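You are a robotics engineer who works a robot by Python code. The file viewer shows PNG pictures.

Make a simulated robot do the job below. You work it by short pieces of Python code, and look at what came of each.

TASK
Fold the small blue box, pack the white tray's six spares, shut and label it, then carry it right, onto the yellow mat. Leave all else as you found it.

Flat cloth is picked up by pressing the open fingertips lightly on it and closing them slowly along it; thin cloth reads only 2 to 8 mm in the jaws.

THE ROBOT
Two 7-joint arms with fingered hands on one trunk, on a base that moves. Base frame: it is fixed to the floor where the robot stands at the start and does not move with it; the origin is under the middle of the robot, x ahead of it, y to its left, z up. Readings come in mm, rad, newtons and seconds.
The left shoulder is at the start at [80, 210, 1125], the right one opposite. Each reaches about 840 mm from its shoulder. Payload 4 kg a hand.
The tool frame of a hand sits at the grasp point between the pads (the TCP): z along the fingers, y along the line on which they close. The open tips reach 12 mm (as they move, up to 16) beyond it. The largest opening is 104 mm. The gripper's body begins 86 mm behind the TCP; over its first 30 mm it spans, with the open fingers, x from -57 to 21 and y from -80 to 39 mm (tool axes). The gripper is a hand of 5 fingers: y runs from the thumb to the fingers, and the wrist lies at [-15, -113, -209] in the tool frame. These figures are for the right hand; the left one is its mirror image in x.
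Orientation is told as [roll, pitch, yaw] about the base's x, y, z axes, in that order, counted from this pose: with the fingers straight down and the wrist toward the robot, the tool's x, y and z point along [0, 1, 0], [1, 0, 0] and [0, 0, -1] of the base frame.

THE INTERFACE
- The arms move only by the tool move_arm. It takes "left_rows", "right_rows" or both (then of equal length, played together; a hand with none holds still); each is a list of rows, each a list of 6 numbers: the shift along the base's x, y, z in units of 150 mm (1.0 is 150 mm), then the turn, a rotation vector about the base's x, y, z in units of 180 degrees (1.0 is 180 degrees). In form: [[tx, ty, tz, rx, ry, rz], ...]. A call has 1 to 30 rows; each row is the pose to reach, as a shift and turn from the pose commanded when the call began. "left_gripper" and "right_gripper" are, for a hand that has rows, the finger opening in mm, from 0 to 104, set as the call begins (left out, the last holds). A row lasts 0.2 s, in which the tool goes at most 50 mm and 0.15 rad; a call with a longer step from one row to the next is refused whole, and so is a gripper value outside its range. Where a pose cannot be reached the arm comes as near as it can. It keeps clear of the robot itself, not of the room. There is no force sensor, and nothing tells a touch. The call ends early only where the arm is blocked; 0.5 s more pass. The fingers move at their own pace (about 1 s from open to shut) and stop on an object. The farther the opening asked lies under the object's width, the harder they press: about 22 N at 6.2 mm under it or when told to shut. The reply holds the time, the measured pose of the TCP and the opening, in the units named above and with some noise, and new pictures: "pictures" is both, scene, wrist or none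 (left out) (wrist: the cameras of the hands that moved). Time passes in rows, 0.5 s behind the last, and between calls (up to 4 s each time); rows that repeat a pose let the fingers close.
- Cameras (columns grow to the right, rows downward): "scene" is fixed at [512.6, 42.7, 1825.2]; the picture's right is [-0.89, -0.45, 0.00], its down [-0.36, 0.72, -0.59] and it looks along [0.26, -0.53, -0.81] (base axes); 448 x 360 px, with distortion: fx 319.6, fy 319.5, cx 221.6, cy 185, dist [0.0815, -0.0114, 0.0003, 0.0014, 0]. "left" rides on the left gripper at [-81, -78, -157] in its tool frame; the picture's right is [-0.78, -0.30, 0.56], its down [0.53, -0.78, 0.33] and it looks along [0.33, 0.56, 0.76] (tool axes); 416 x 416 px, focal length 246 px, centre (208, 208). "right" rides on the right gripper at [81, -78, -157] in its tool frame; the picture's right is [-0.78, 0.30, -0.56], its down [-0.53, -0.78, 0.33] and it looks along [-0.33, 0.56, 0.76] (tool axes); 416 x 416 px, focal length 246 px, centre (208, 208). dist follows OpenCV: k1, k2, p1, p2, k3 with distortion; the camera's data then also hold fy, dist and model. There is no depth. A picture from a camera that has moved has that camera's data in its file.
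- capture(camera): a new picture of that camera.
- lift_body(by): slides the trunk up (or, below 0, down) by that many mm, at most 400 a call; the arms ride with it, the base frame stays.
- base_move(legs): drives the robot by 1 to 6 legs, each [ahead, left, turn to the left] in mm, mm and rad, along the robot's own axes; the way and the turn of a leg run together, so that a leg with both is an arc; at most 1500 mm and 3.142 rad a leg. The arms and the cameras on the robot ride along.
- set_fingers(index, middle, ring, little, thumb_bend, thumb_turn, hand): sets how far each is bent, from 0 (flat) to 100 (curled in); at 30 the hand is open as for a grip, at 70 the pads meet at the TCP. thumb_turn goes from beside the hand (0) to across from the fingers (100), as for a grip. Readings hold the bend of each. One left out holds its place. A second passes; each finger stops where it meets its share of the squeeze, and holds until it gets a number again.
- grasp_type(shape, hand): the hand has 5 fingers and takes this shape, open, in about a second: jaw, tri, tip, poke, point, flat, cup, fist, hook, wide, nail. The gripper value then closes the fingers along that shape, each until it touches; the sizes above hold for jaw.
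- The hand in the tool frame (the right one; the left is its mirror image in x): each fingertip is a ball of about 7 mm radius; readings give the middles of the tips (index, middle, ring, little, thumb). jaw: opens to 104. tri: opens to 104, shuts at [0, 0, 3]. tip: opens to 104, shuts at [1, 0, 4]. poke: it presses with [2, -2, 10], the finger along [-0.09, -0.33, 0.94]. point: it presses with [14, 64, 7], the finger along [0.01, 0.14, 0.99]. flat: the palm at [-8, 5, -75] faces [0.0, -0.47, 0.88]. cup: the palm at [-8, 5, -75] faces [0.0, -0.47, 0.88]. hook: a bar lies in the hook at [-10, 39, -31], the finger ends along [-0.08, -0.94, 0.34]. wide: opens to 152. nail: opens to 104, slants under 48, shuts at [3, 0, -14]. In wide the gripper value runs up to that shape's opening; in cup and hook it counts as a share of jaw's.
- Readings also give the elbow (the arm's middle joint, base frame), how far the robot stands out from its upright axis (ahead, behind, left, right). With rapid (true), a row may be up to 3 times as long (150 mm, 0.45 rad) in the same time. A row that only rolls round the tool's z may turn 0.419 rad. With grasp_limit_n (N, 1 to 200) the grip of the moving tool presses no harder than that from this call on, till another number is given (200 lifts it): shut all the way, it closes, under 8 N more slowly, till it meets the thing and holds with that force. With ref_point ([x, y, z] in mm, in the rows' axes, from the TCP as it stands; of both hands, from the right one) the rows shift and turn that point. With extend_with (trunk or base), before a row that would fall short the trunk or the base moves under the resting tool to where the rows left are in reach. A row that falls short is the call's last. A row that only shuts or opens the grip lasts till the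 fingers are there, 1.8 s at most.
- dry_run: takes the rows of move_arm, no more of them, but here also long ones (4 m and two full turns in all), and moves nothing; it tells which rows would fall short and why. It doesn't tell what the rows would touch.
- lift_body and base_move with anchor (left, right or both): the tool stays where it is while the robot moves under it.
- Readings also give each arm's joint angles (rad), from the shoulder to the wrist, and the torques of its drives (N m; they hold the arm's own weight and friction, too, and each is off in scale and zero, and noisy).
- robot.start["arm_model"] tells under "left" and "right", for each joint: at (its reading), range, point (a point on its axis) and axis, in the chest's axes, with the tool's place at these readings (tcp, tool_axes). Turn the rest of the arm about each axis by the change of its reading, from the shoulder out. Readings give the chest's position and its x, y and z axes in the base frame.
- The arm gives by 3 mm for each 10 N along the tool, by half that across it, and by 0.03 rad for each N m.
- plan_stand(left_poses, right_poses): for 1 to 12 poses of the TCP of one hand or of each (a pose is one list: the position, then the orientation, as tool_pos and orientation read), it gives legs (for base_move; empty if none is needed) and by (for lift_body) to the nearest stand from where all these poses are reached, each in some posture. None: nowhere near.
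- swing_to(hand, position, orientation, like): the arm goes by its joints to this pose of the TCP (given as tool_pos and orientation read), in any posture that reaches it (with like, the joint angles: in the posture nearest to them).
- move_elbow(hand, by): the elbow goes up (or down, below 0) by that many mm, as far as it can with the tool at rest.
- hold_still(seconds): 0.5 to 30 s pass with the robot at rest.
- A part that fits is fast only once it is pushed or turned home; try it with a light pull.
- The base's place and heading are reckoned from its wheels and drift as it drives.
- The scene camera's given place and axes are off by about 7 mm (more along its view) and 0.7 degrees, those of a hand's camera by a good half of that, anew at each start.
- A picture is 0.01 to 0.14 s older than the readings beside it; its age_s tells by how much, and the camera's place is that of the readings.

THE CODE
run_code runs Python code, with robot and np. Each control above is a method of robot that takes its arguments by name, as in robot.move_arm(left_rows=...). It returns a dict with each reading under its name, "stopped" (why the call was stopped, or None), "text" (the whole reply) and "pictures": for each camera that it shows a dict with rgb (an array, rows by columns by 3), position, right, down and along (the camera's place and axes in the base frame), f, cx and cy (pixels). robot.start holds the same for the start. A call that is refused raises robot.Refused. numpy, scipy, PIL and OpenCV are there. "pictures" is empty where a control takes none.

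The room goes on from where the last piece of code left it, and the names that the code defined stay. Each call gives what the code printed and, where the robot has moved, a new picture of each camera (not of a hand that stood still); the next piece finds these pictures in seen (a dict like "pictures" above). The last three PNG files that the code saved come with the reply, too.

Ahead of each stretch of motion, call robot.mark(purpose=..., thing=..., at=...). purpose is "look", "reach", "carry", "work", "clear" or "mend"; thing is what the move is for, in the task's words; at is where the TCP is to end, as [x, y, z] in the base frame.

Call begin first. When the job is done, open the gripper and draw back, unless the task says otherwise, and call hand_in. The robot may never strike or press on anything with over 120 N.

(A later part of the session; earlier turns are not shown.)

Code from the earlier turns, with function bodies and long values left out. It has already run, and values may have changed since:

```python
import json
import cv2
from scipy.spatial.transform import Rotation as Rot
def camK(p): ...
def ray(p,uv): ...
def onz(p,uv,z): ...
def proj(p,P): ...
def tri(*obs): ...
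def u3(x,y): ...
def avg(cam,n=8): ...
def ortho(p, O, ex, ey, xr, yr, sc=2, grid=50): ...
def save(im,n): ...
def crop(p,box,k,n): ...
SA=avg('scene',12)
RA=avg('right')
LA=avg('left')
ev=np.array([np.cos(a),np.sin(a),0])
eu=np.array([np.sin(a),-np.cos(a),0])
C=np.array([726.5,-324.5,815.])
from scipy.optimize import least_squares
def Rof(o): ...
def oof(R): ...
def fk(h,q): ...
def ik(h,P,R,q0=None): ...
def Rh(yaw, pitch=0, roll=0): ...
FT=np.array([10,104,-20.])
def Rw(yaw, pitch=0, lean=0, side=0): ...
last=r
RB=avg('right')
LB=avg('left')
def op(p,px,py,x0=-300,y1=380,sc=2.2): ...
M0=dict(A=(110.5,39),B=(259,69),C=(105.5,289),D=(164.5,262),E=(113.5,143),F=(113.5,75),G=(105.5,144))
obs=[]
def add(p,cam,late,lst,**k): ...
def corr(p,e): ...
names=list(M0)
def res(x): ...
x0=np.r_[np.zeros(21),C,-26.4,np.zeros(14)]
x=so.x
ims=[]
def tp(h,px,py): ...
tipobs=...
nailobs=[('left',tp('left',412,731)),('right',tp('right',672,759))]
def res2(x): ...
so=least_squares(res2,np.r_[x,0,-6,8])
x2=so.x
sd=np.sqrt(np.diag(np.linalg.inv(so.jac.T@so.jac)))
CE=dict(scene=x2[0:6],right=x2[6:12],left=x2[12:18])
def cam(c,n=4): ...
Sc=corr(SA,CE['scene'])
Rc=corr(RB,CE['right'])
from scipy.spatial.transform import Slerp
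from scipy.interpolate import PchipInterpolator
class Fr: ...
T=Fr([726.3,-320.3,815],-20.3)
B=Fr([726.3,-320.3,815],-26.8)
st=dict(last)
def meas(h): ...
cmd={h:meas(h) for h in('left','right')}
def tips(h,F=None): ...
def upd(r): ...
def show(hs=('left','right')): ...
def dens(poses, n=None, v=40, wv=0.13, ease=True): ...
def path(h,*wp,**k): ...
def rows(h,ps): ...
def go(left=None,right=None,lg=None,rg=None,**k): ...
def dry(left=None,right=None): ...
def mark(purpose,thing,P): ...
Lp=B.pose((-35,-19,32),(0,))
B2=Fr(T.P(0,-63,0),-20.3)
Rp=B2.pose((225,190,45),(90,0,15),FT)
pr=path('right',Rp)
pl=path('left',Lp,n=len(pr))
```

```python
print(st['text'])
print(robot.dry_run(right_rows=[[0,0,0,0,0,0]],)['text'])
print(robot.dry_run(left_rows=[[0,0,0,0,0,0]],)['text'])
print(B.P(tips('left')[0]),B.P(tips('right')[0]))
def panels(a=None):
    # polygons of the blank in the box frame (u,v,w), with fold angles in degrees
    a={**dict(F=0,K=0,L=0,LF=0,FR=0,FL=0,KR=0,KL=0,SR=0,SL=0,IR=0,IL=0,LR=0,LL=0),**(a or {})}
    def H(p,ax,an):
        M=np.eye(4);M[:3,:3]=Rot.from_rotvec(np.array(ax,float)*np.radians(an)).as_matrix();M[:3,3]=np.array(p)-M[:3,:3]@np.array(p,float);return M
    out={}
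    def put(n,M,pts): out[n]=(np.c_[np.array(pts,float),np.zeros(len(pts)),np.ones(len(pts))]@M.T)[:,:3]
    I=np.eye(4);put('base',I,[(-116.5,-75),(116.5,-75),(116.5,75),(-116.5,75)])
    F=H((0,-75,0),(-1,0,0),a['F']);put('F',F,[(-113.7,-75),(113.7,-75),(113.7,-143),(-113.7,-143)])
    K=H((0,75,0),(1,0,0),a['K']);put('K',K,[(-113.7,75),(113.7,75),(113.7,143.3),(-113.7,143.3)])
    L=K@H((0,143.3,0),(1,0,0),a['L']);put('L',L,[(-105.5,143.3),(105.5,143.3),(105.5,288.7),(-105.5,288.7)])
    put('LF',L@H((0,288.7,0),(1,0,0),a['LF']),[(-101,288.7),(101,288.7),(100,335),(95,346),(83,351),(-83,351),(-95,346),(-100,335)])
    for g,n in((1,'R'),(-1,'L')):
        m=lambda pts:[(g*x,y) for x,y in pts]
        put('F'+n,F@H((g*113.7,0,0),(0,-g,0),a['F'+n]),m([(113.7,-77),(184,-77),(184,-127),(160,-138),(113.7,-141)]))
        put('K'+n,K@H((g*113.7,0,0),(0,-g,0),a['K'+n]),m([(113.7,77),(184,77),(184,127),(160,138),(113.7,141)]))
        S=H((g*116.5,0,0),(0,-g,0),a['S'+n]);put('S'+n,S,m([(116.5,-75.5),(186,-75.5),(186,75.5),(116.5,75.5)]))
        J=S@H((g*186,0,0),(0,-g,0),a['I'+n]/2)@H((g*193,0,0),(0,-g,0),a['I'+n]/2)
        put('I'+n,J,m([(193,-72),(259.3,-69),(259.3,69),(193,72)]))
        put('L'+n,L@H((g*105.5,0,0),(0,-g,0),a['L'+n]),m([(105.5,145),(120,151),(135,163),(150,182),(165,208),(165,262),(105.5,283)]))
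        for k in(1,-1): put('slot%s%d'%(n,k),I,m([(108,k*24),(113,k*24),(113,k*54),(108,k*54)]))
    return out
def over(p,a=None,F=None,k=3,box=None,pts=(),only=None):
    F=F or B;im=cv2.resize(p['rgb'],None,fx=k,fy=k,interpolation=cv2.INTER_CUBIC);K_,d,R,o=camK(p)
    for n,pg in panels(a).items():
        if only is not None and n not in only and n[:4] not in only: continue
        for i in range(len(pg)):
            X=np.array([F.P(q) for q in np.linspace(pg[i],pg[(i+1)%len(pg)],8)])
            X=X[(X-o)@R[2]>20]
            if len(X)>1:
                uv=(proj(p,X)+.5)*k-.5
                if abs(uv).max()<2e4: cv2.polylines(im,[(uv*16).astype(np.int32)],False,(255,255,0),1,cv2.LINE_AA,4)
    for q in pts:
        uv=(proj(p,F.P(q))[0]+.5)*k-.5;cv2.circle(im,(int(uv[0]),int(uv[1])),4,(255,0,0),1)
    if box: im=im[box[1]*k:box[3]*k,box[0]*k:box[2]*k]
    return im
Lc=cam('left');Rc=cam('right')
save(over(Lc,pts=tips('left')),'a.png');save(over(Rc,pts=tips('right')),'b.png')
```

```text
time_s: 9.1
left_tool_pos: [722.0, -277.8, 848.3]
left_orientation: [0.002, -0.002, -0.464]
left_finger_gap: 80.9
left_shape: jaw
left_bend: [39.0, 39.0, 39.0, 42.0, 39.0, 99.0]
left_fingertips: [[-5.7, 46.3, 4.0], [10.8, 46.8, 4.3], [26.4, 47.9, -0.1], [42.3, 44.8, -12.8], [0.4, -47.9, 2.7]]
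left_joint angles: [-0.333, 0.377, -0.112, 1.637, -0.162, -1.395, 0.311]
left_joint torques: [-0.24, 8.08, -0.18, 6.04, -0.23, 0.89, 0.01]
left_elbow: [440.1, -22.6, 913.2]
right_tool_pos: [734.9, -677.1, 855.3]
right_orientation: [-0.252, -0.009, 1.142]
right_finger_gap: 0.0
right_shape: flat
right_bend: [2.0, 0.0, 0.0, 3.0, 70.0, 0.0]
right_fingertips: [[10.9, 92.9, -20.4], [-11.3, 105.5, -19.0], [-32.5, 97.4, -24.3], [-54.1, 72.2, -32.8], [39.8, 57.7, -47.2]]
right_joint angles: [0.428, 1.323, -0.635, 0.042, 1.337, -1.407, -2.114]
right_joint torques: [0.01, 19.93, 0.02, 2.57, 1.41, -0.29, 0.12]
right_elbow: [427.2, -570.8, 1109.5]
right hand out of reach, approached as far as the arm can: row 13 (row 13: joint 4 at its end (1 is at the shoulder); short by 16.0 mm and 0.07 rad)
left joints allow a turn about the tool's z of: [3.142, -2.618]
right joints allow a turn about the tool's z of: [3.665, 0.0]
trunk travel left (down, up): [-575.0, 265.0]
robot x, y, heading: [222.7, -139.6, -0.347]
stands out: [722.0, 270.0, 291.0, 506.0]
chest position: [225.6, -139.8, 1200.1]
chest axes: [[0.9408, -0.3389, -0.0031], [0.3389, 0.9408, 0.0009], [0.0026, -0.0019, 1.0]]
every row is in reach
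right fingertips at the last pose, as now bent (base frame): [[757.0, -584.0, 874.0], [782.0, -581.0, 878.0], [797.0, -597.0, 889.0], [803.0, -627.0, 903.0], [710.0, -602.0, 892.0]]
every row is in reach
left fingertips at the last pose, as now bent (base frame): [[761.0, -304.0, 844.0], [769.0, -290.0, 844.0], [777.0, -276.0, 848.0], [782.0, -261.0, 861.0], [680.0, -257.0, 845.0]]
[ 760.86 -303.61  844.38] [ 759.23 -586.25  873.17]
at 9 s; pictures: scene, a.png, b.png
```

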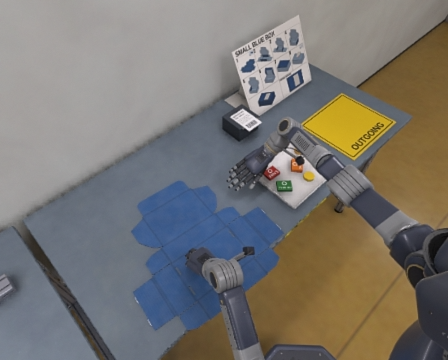

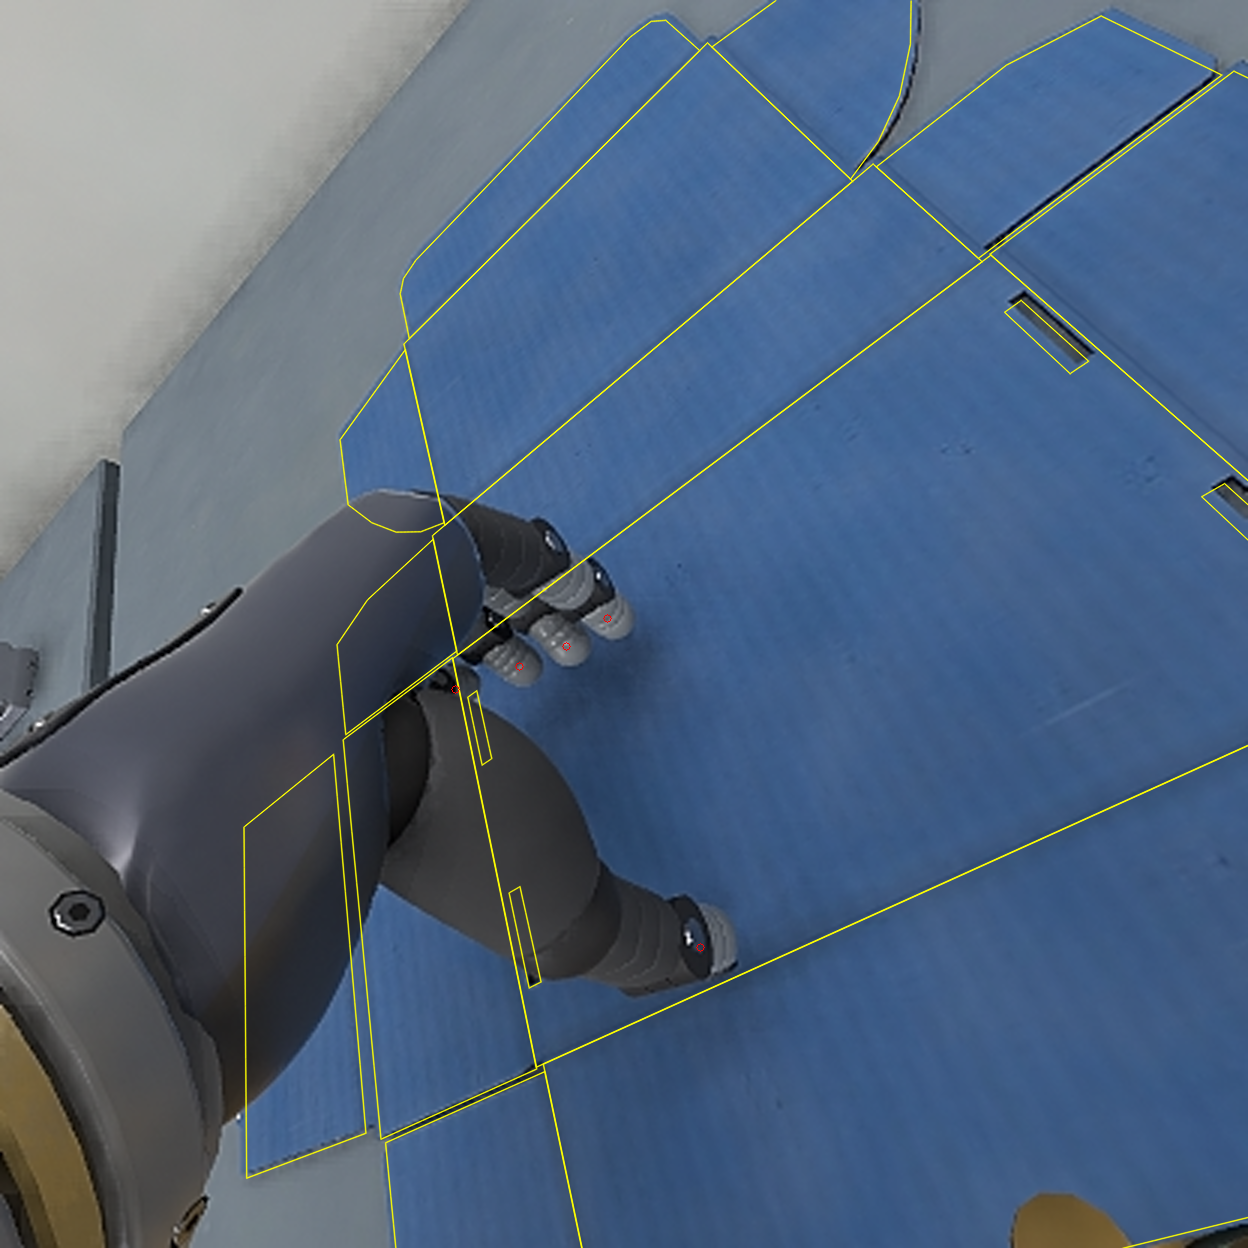

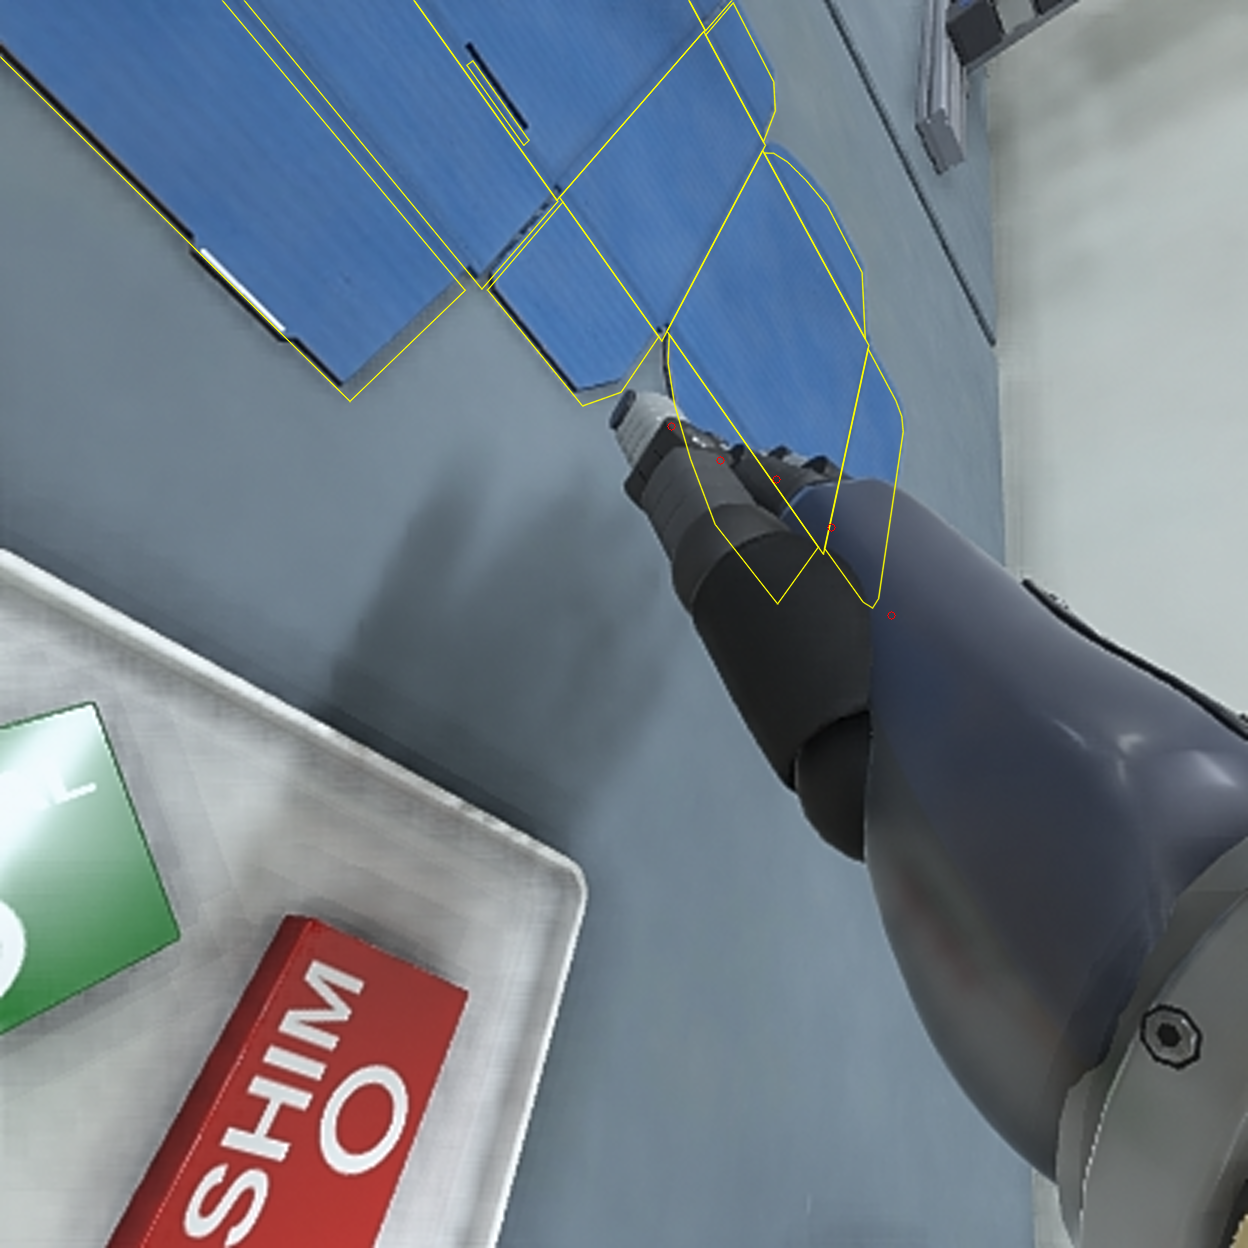

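```python
import re
def getcmd(h):
    tl=np.array(st[h+'_fingertips'],float);acc=[]
    for d in(-.4,-.2,0,.2,.4):
        t=robot.dry_run(**{h+'_rows':[[d/150]*3+[0,0,0]]})['text']
        acc.append(np.array(json.loads(re.search(r'\(base frame\): (\[\[.*\]\])',t).group(1)))-d)
    X=np.mean(acc,0);R=Rot.align_vectors(X-X.mean(0),tl-tl.mean(0))[0].as_matrix()
    return X.mean(0)-R@tl.mean(0),R
for h in('left','right'):
    c=getcmd(h);print(h,B.loc(c[0]),B.loc(meas(h)[0]),np.degrees(Rot.from_matrix(c[1]@meas(h)[1].T).as_rotvec()),np.degrees(Rot.from_matrix(c[1]@cmd[h][1].T).as_rotvec()));cmd[h]=c
Lp=B.pose((-35,-19,11),(0,))
mark('reach','small blue box',Lp[0])
go(path('left',B.pose((-35,-19,17),(0,)),Lp,v=[16,4]))
show(['left']);print(st['left_fingertips'],B.loc(getcmd('left')[0]))
```

```text
left [-35.7  -22.34  32.8 ] [-36.  -23.   33.3] [-0.01 -0.18 -0.08] [ 0.04 -0.34  0.14]
right [313.32 166.59  41.39] [314.6  168.55  40.3 ] [-0.32 -0.39  0.6 ] [ 0.38 -0.07 -3.66]
t 10.1 stopped None
left tcp [-35.4 -18.9  19. ] err [-0.4  0.1  8. ] rot [-0.4 -0.4 -0.2] gap 79.3 bend [39.0, 41.0, 39.0, 42.0, 39.0, 99.0]
  tips [[-29.5, 27.4, 15.4], [-45.8, 26.0, 16.4], [-61.6, 29.1, 19.5], [-77.5, 26.0, 32.1], [-35.0, -67.7, 15.5]]
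  q [-0.326, 0.361, -0.11, 1.595, -0.154, -1.326, 0.305] tau [0.25, 4.07, 0.09, 1.39, 0.03, -0.31, -0.04]
[[-5.7, 46.3, 4.0], [10.6, 44.8, 3.0], [26.4, 47.9, -0.1], [42.3, 44.8, -12.8], [-0.6, -48.8, 3.1]] [-35.47 -19.12  11.17]
at 10 s; pictures: scene, left
```

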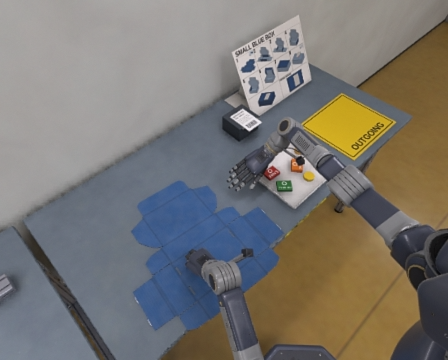

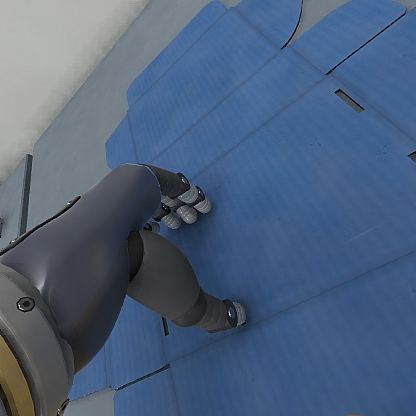

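```python
Lc1=cam('left')
Lp=B2.pose((-35,-19,13),(0,))
mark('work','small blue box',Lp[0])
go(path('left',Lp,v=13))
B=Fr(B2.O+[0,0,3],B2.hd)
show(['left'])
Lc=cam('left');Rc2=cam('right');Sc=cam('scene')
save(ortho(Lc,B.O,B.eu,B.ev,(-200,200),(-160,200),3,50),'a.png');save(ortho(Rc2,B.O,B.eu,B.ev,(-100,300),(-60,360),3,50),'b.png');save(ortho(Sc,B.O,B.eu,B.ev,(-300,300),(-180,380),2.2,50),'c.png')
```

```text
t 11.8 stopped None
left tcp [-34.8 -15.3  17.3] err [0.2 3.7 7.3] rot [-0.4  0.1  0. ] gap 58.7 bend [46.0, 41.0, 39.0, 42.0, 47.0, 100.0]
  tips [[-28.6, 21.0, 12.7], [-46.1, 29.3, 13.0], [-61.2, 32.6, 17.2], [-77.2, 29.5, 29.8], [-36.1, -43.6, 14.7]]
  q [-0.408, 0.202, -0.152, 1.799, -0.29, -1.435, 0.513] tau [-0.13, 1.58, -0.59, 0.88, 0.58, -0.63, -0.16]
at 12 s; pictures: scene, left, a.png, b.png, c.png
```

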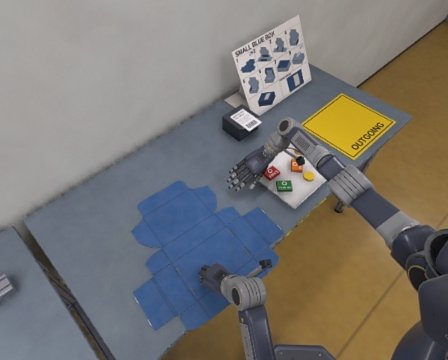

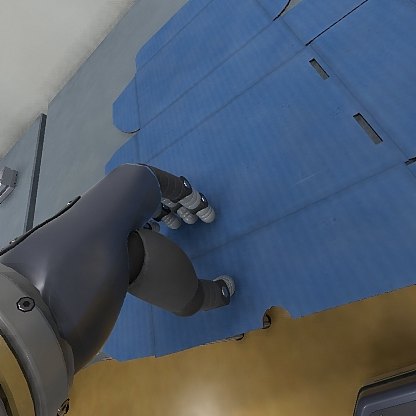

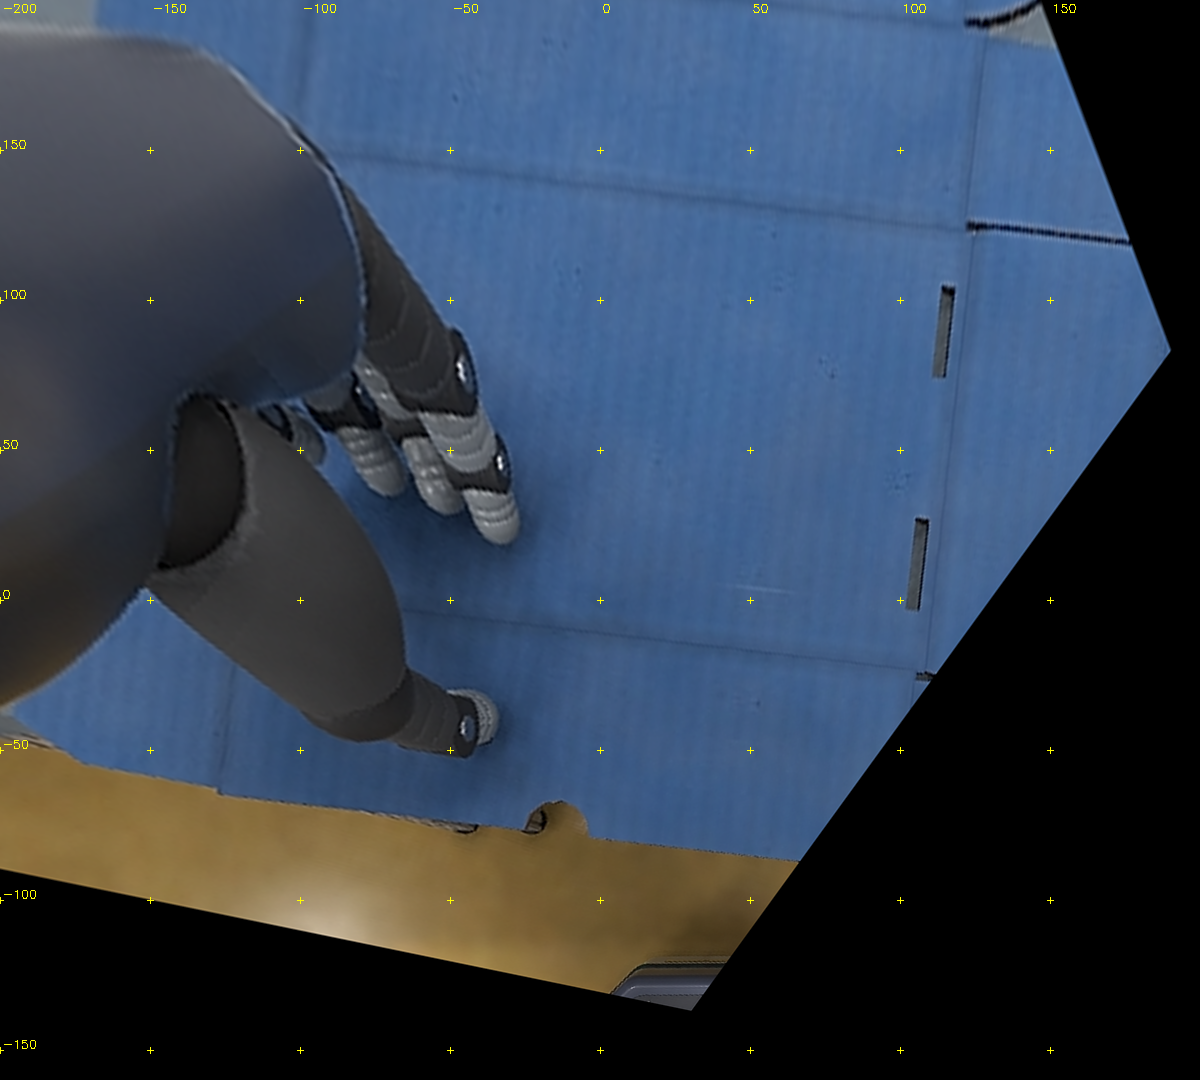

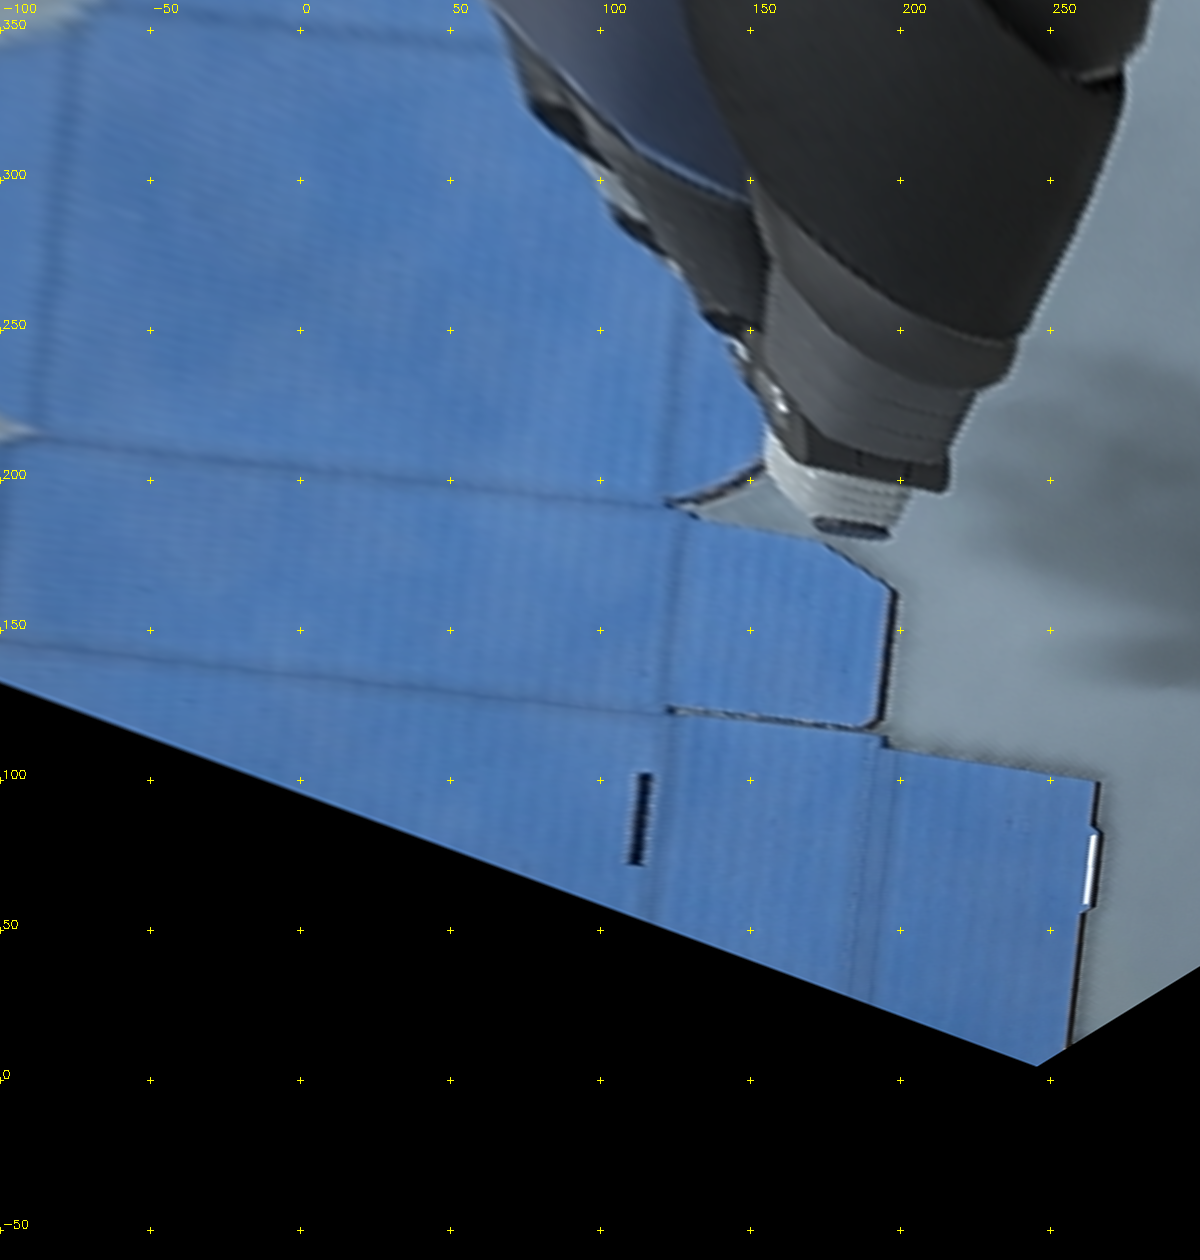

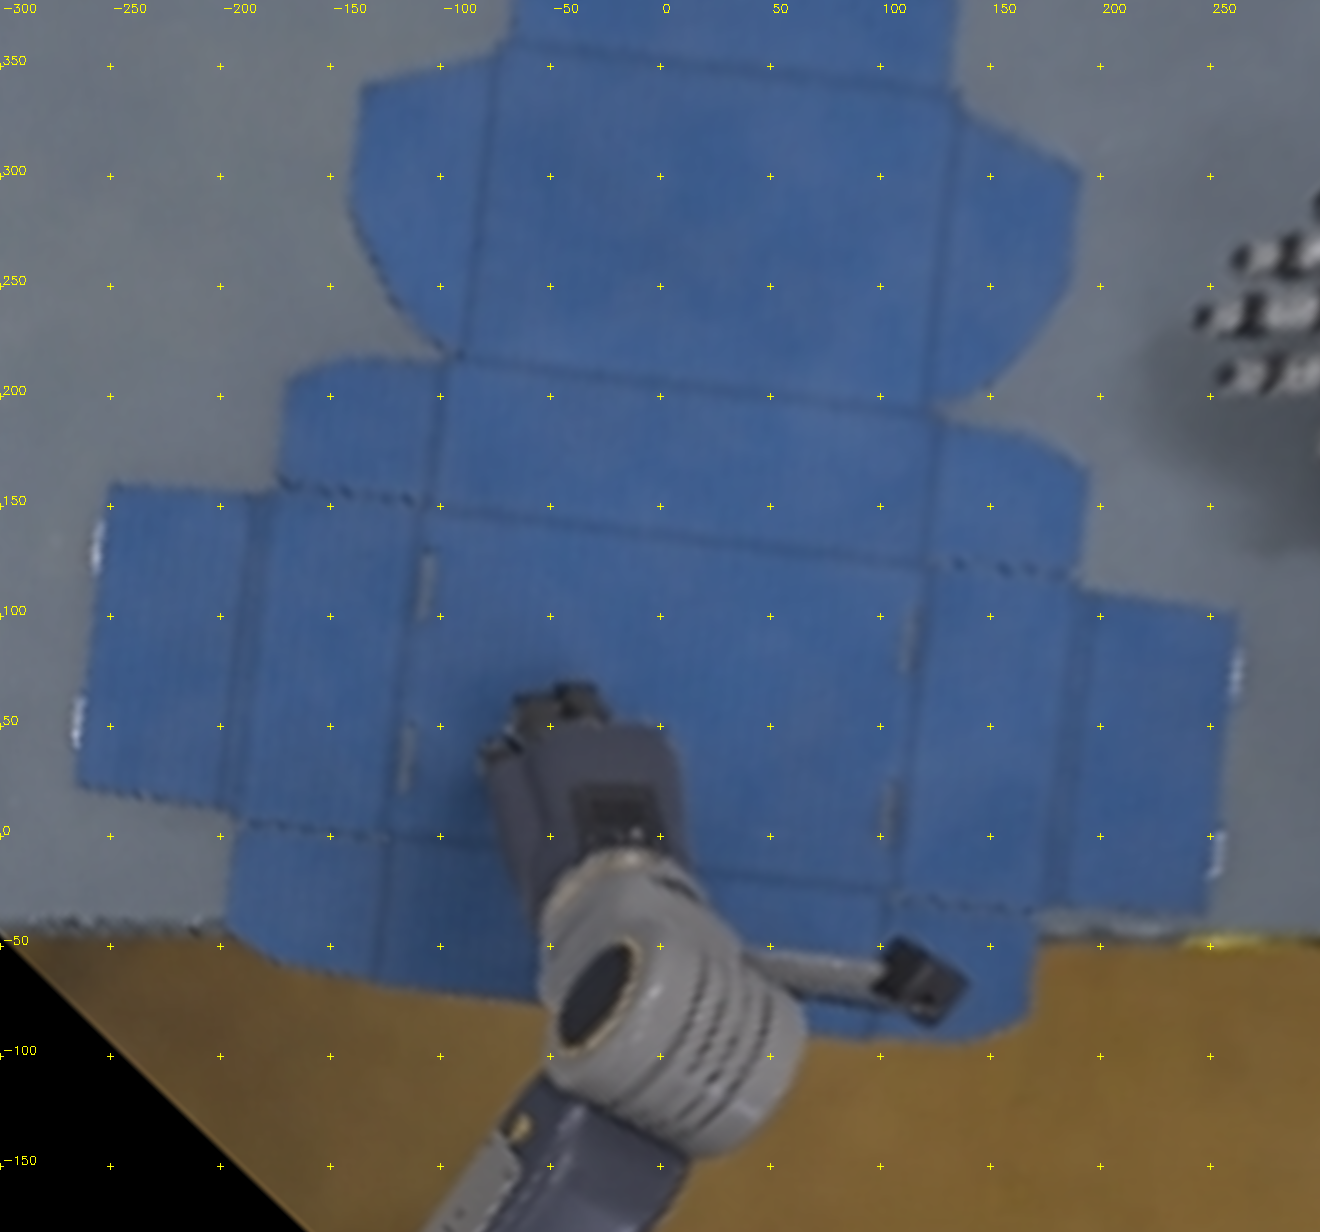

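```python
B=Fr([726.3,-320.3,818],-26.8)
MT=np.array([-11.3,105.5,-19.]);RT=np.array([-32.5,97.4,-24.3]);IT=np.array([10.9,92.9,-20.4])
l0=B.loc(cmd['left'][0]);print(l0)
Lp=B.pose((-55,20,10),(0,))
pl=path('left',(cmd['left'][0]+[0,0,22],cmd['left'][1]),B.pose((-55,20,32),(0,)),B.pose((-55,20,17),(0,)),Lp,v=[14,30,10,5])
RF=(33,)
def fw(th,r=48,o=10):
    t=np.radians(th);return (62,-75-r*np.cos(t)-o*np.sin(t),-1+r*np.sin(t)-o*np.cos(t))
pr=path('right',B.pose((200,-20,75),(62,0,5),RT),B.pose((85,-160,30),(38,),RT),B.pose((68,-162,-22),RF,RT),v=[40,40,25])
print(len(pl),len(pr))
arc=dens([pr[-1],B.pose((62,-124,-19),RF,RT)]+[B.pose(fw(t),RF,RT) for t in range(0,116,15)],v=14)
dry(pl,pr+arc)
```

```text
[-25.49 -85.44  10.  ]
9 15
left 9 every row is in reach
left fingertips at the last pose, as now bent (base frame): [[799.0, -302.0, 823.0], [814.0, -291.0, 824.0], [824.0, -278.0, 828.0], [828.0, -263.0, 841.0], [744.0, -266.0, 825.0]]
right 25 every row is in reach
right fingertips at the last pose, as now bent (base frame): [[624.0, -301.0, 862.0], [639.0, -321.0, 861.0], [633.0, -344.0, 865.0], [611.0, -368.0, 874.0], [586.0, -276.0, 889.0]]
at 12 s; pictures: scene
```

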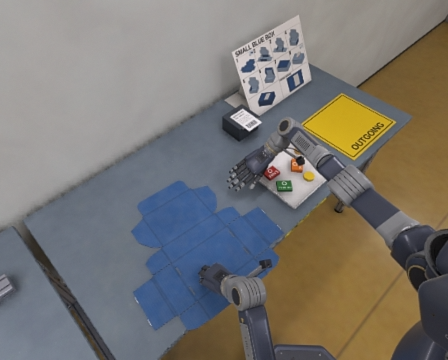

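```python
mark('reach','small blue box',pr[-1][0])
go(pl,pr,lg=30)
show()
Lc=cam('left');Rc=cam('right')
save(np.hstack([over(Lc,k=2,pts=tips('right')),over(Rc,k=2,pts=tips('right'))]),'a.png')
```

```text
t 16.6 stopped None
left tcp [-53.1  21.3  16.9] err [1.9 1.3 6.9] rot [-0.5  0.3  0.2] gap 30.3 bend [59.0, 59.0, 58.0, 58.0, 58.0, 100.0]
  tips [[-47.4, 43.0, 14.1], [-64.2, 42.6, 13.1], [-80.2, 44.5, 17.1], [-96.6, 46.6, 27.3], [-53.2, -2.1, 14.9]]
  q [-0.278, 0.476, -0.08, 1.442, -0.103, -1.286, 0.241] tau [0.0, 5.67, -0.4, 1.88, 0.0, -0.13, -0.2]
right tcp [  93.9 -261.6  -49. ] err [ 0.1 -0.2 -2.7] rot [ 0.6 -0.1 -0.5] gap 0.0 bend [2.0, 0.0, 0.0, 3.0, 70.0, 0.0]
  tips [[35.0, -189.0, -28.3], [45.8, -167.3, -29.1], [69.3, -161.8, -24.8], [101.1, -171.5, -16.6], [29.8, -234.1, -1.3]]
  q [0.358, -0.773, -0.515, 2.142, -0.049, -0.857, -0.501] tau [-0.48, -5.1, -3.33, 3.8, 0.68, 0.97, 0.05]
at 17 s; pictures: scene, right, left, a.png
```

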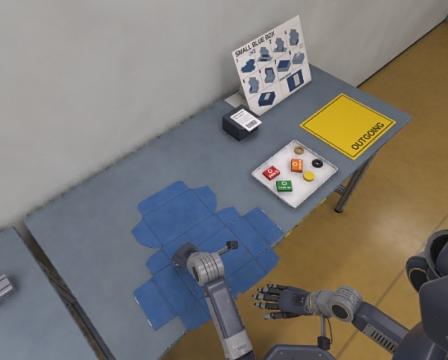

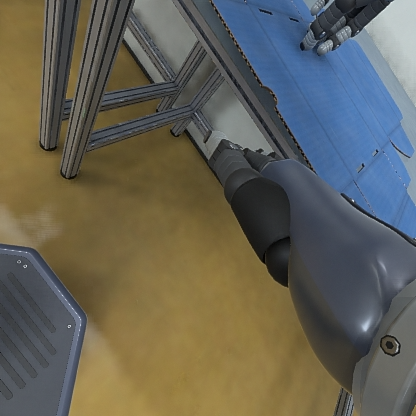

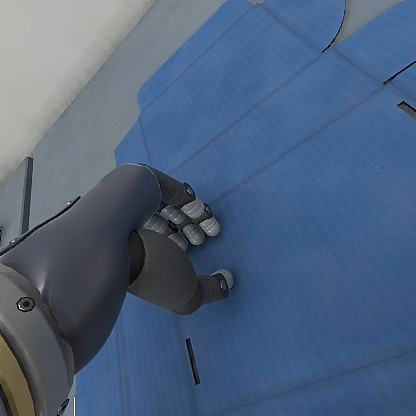

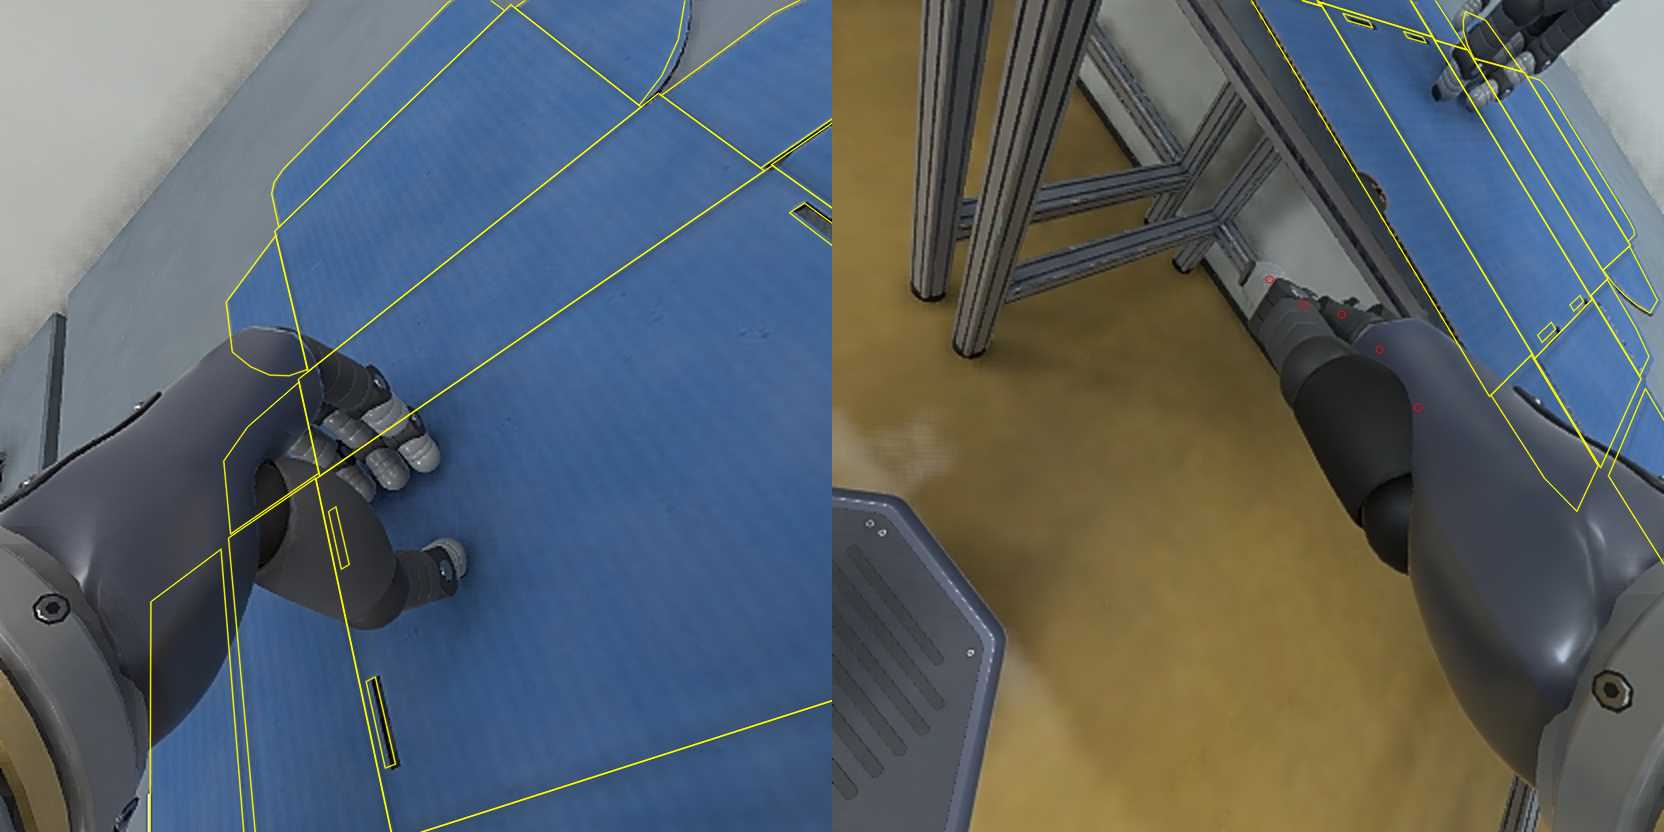

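```python
arc=path('right',B.pose((62,-124,-18),RF,RT),*[B.pose(fw(t),RF,RT) for t in list(range(15,106,15))+[115]],v=[20]+[14]*8)
mark('work','small blue box',arc[-1][0])
go(right=arc)
show()
Lc=cam('left');Rc=cam('right')
save(np.hstack([over(Lc,dict(F=115),k=2,pts=tips('right')),over(Rc,dict(F=115),k=2,pts=tips('right'))]),'a.png')
```

```text
t 19.1 stopped None
left tcp [-53.4  21.9  17.2] err [1.6 1.9 7.2] rot [-0.5  0.2  0.2] gap 31.4 bend [59.0, 59.0, 58.0, 58.0, 58.0, 100.0]
  tips [[-47.8, 43.6, 14.2], [-64.5, 43.1, 13.4], [-80.5, 45.0, 17.5], [-96.9, 47.1, 27.7], [-55.5, -2.2, 13.6]]
  q [-0.278, 0.476, -0.08, 1.44, -0.105, -1.283, 0.243] tau [0.25, 5.34, -0.23, 2.2, -0.1, -0.7, -0.22]
right tcp [  88.8 -164.5   19.7] err [ 1.  -1.4 -2.7] rot [ 0.5  0.6 -0.9] gap 0.0 bend [2.0, 0.0, 1.0, 3.0, 70.0, 0.0]
  tips [[30.3, -91.3, 39.3], [41.2, -69.7, 38.4], [64.7, -64.4, 42.7], [96.4, -74.2, 51.3], [24.6, -136.1, 66.7]]
  q [0.483, -0.215, -0.777, 2.142, -0.023, -1.361, -0.204] tau [0.05, 2.11, -3.0, 4.29, 0.8, 2.55, -0.01]
at 19 s; pictures: scene, right, a.png
```

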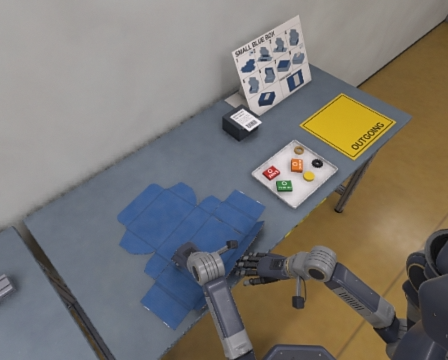

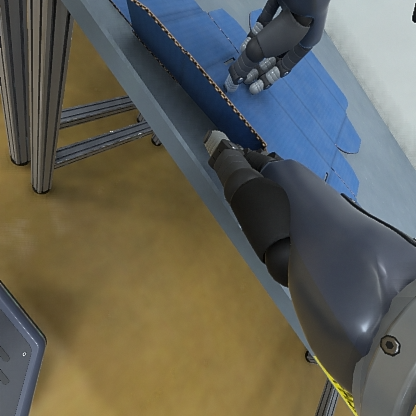

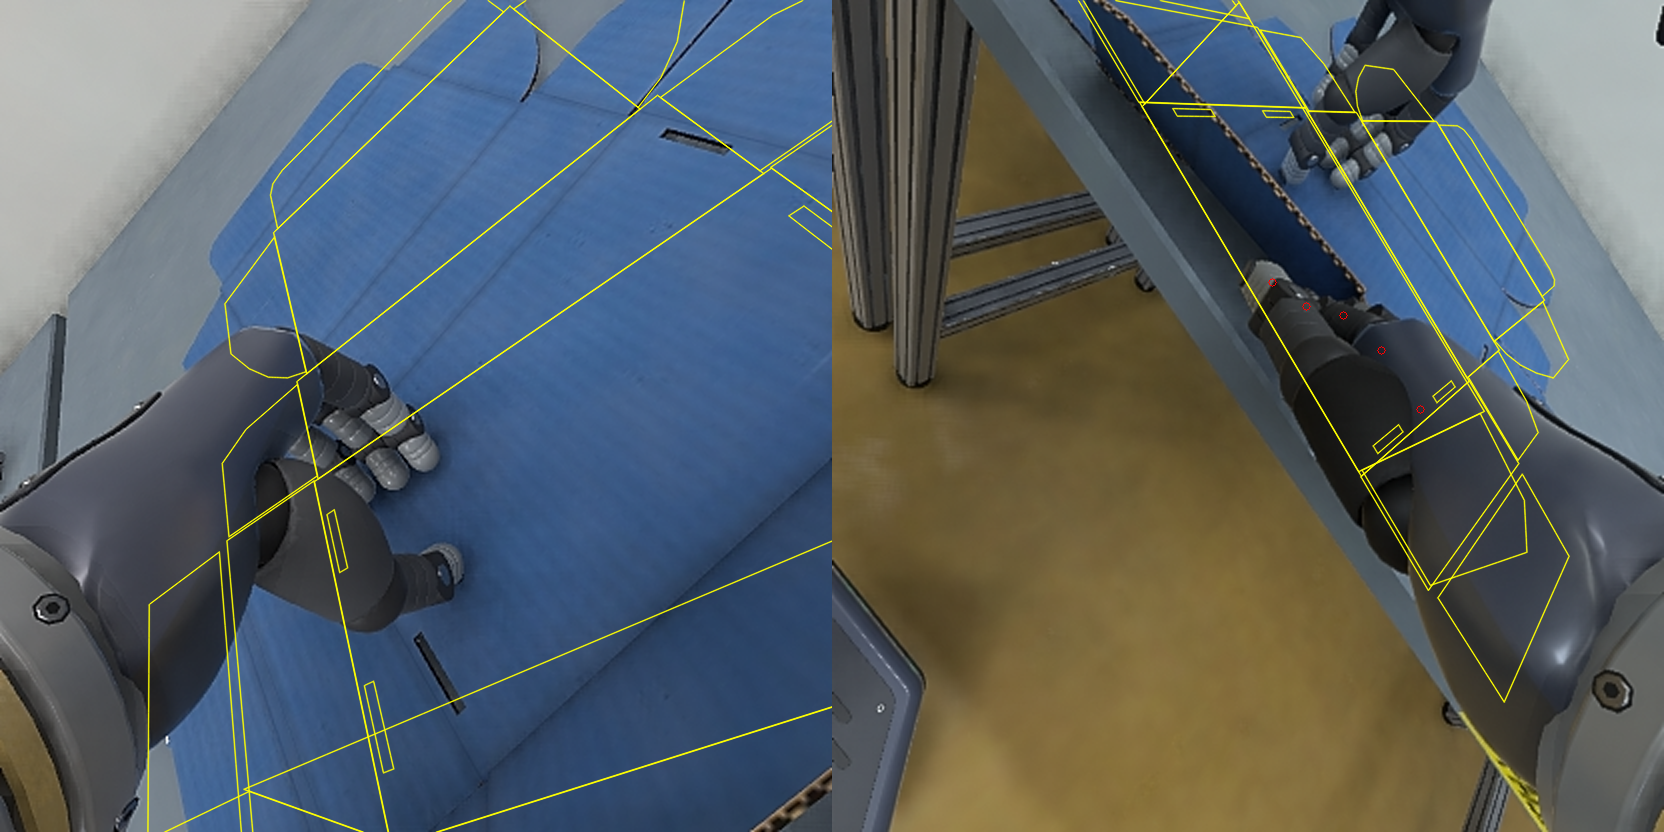

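```python
Sc=cam('scene',8)
save(ortho(Lc,B.O,B.eu,B.ev,(-200,200),(-160,240),3,50),'a.png');save(ortho(Sc,B.O,B.eu,B.ev,(-330,300),(-180,400),2,50),'b.png');crop(Rc,(100,0,400,260),4,'c.png')
```

```text
at 19 s; pictures: a.png, b.png, c.png
```

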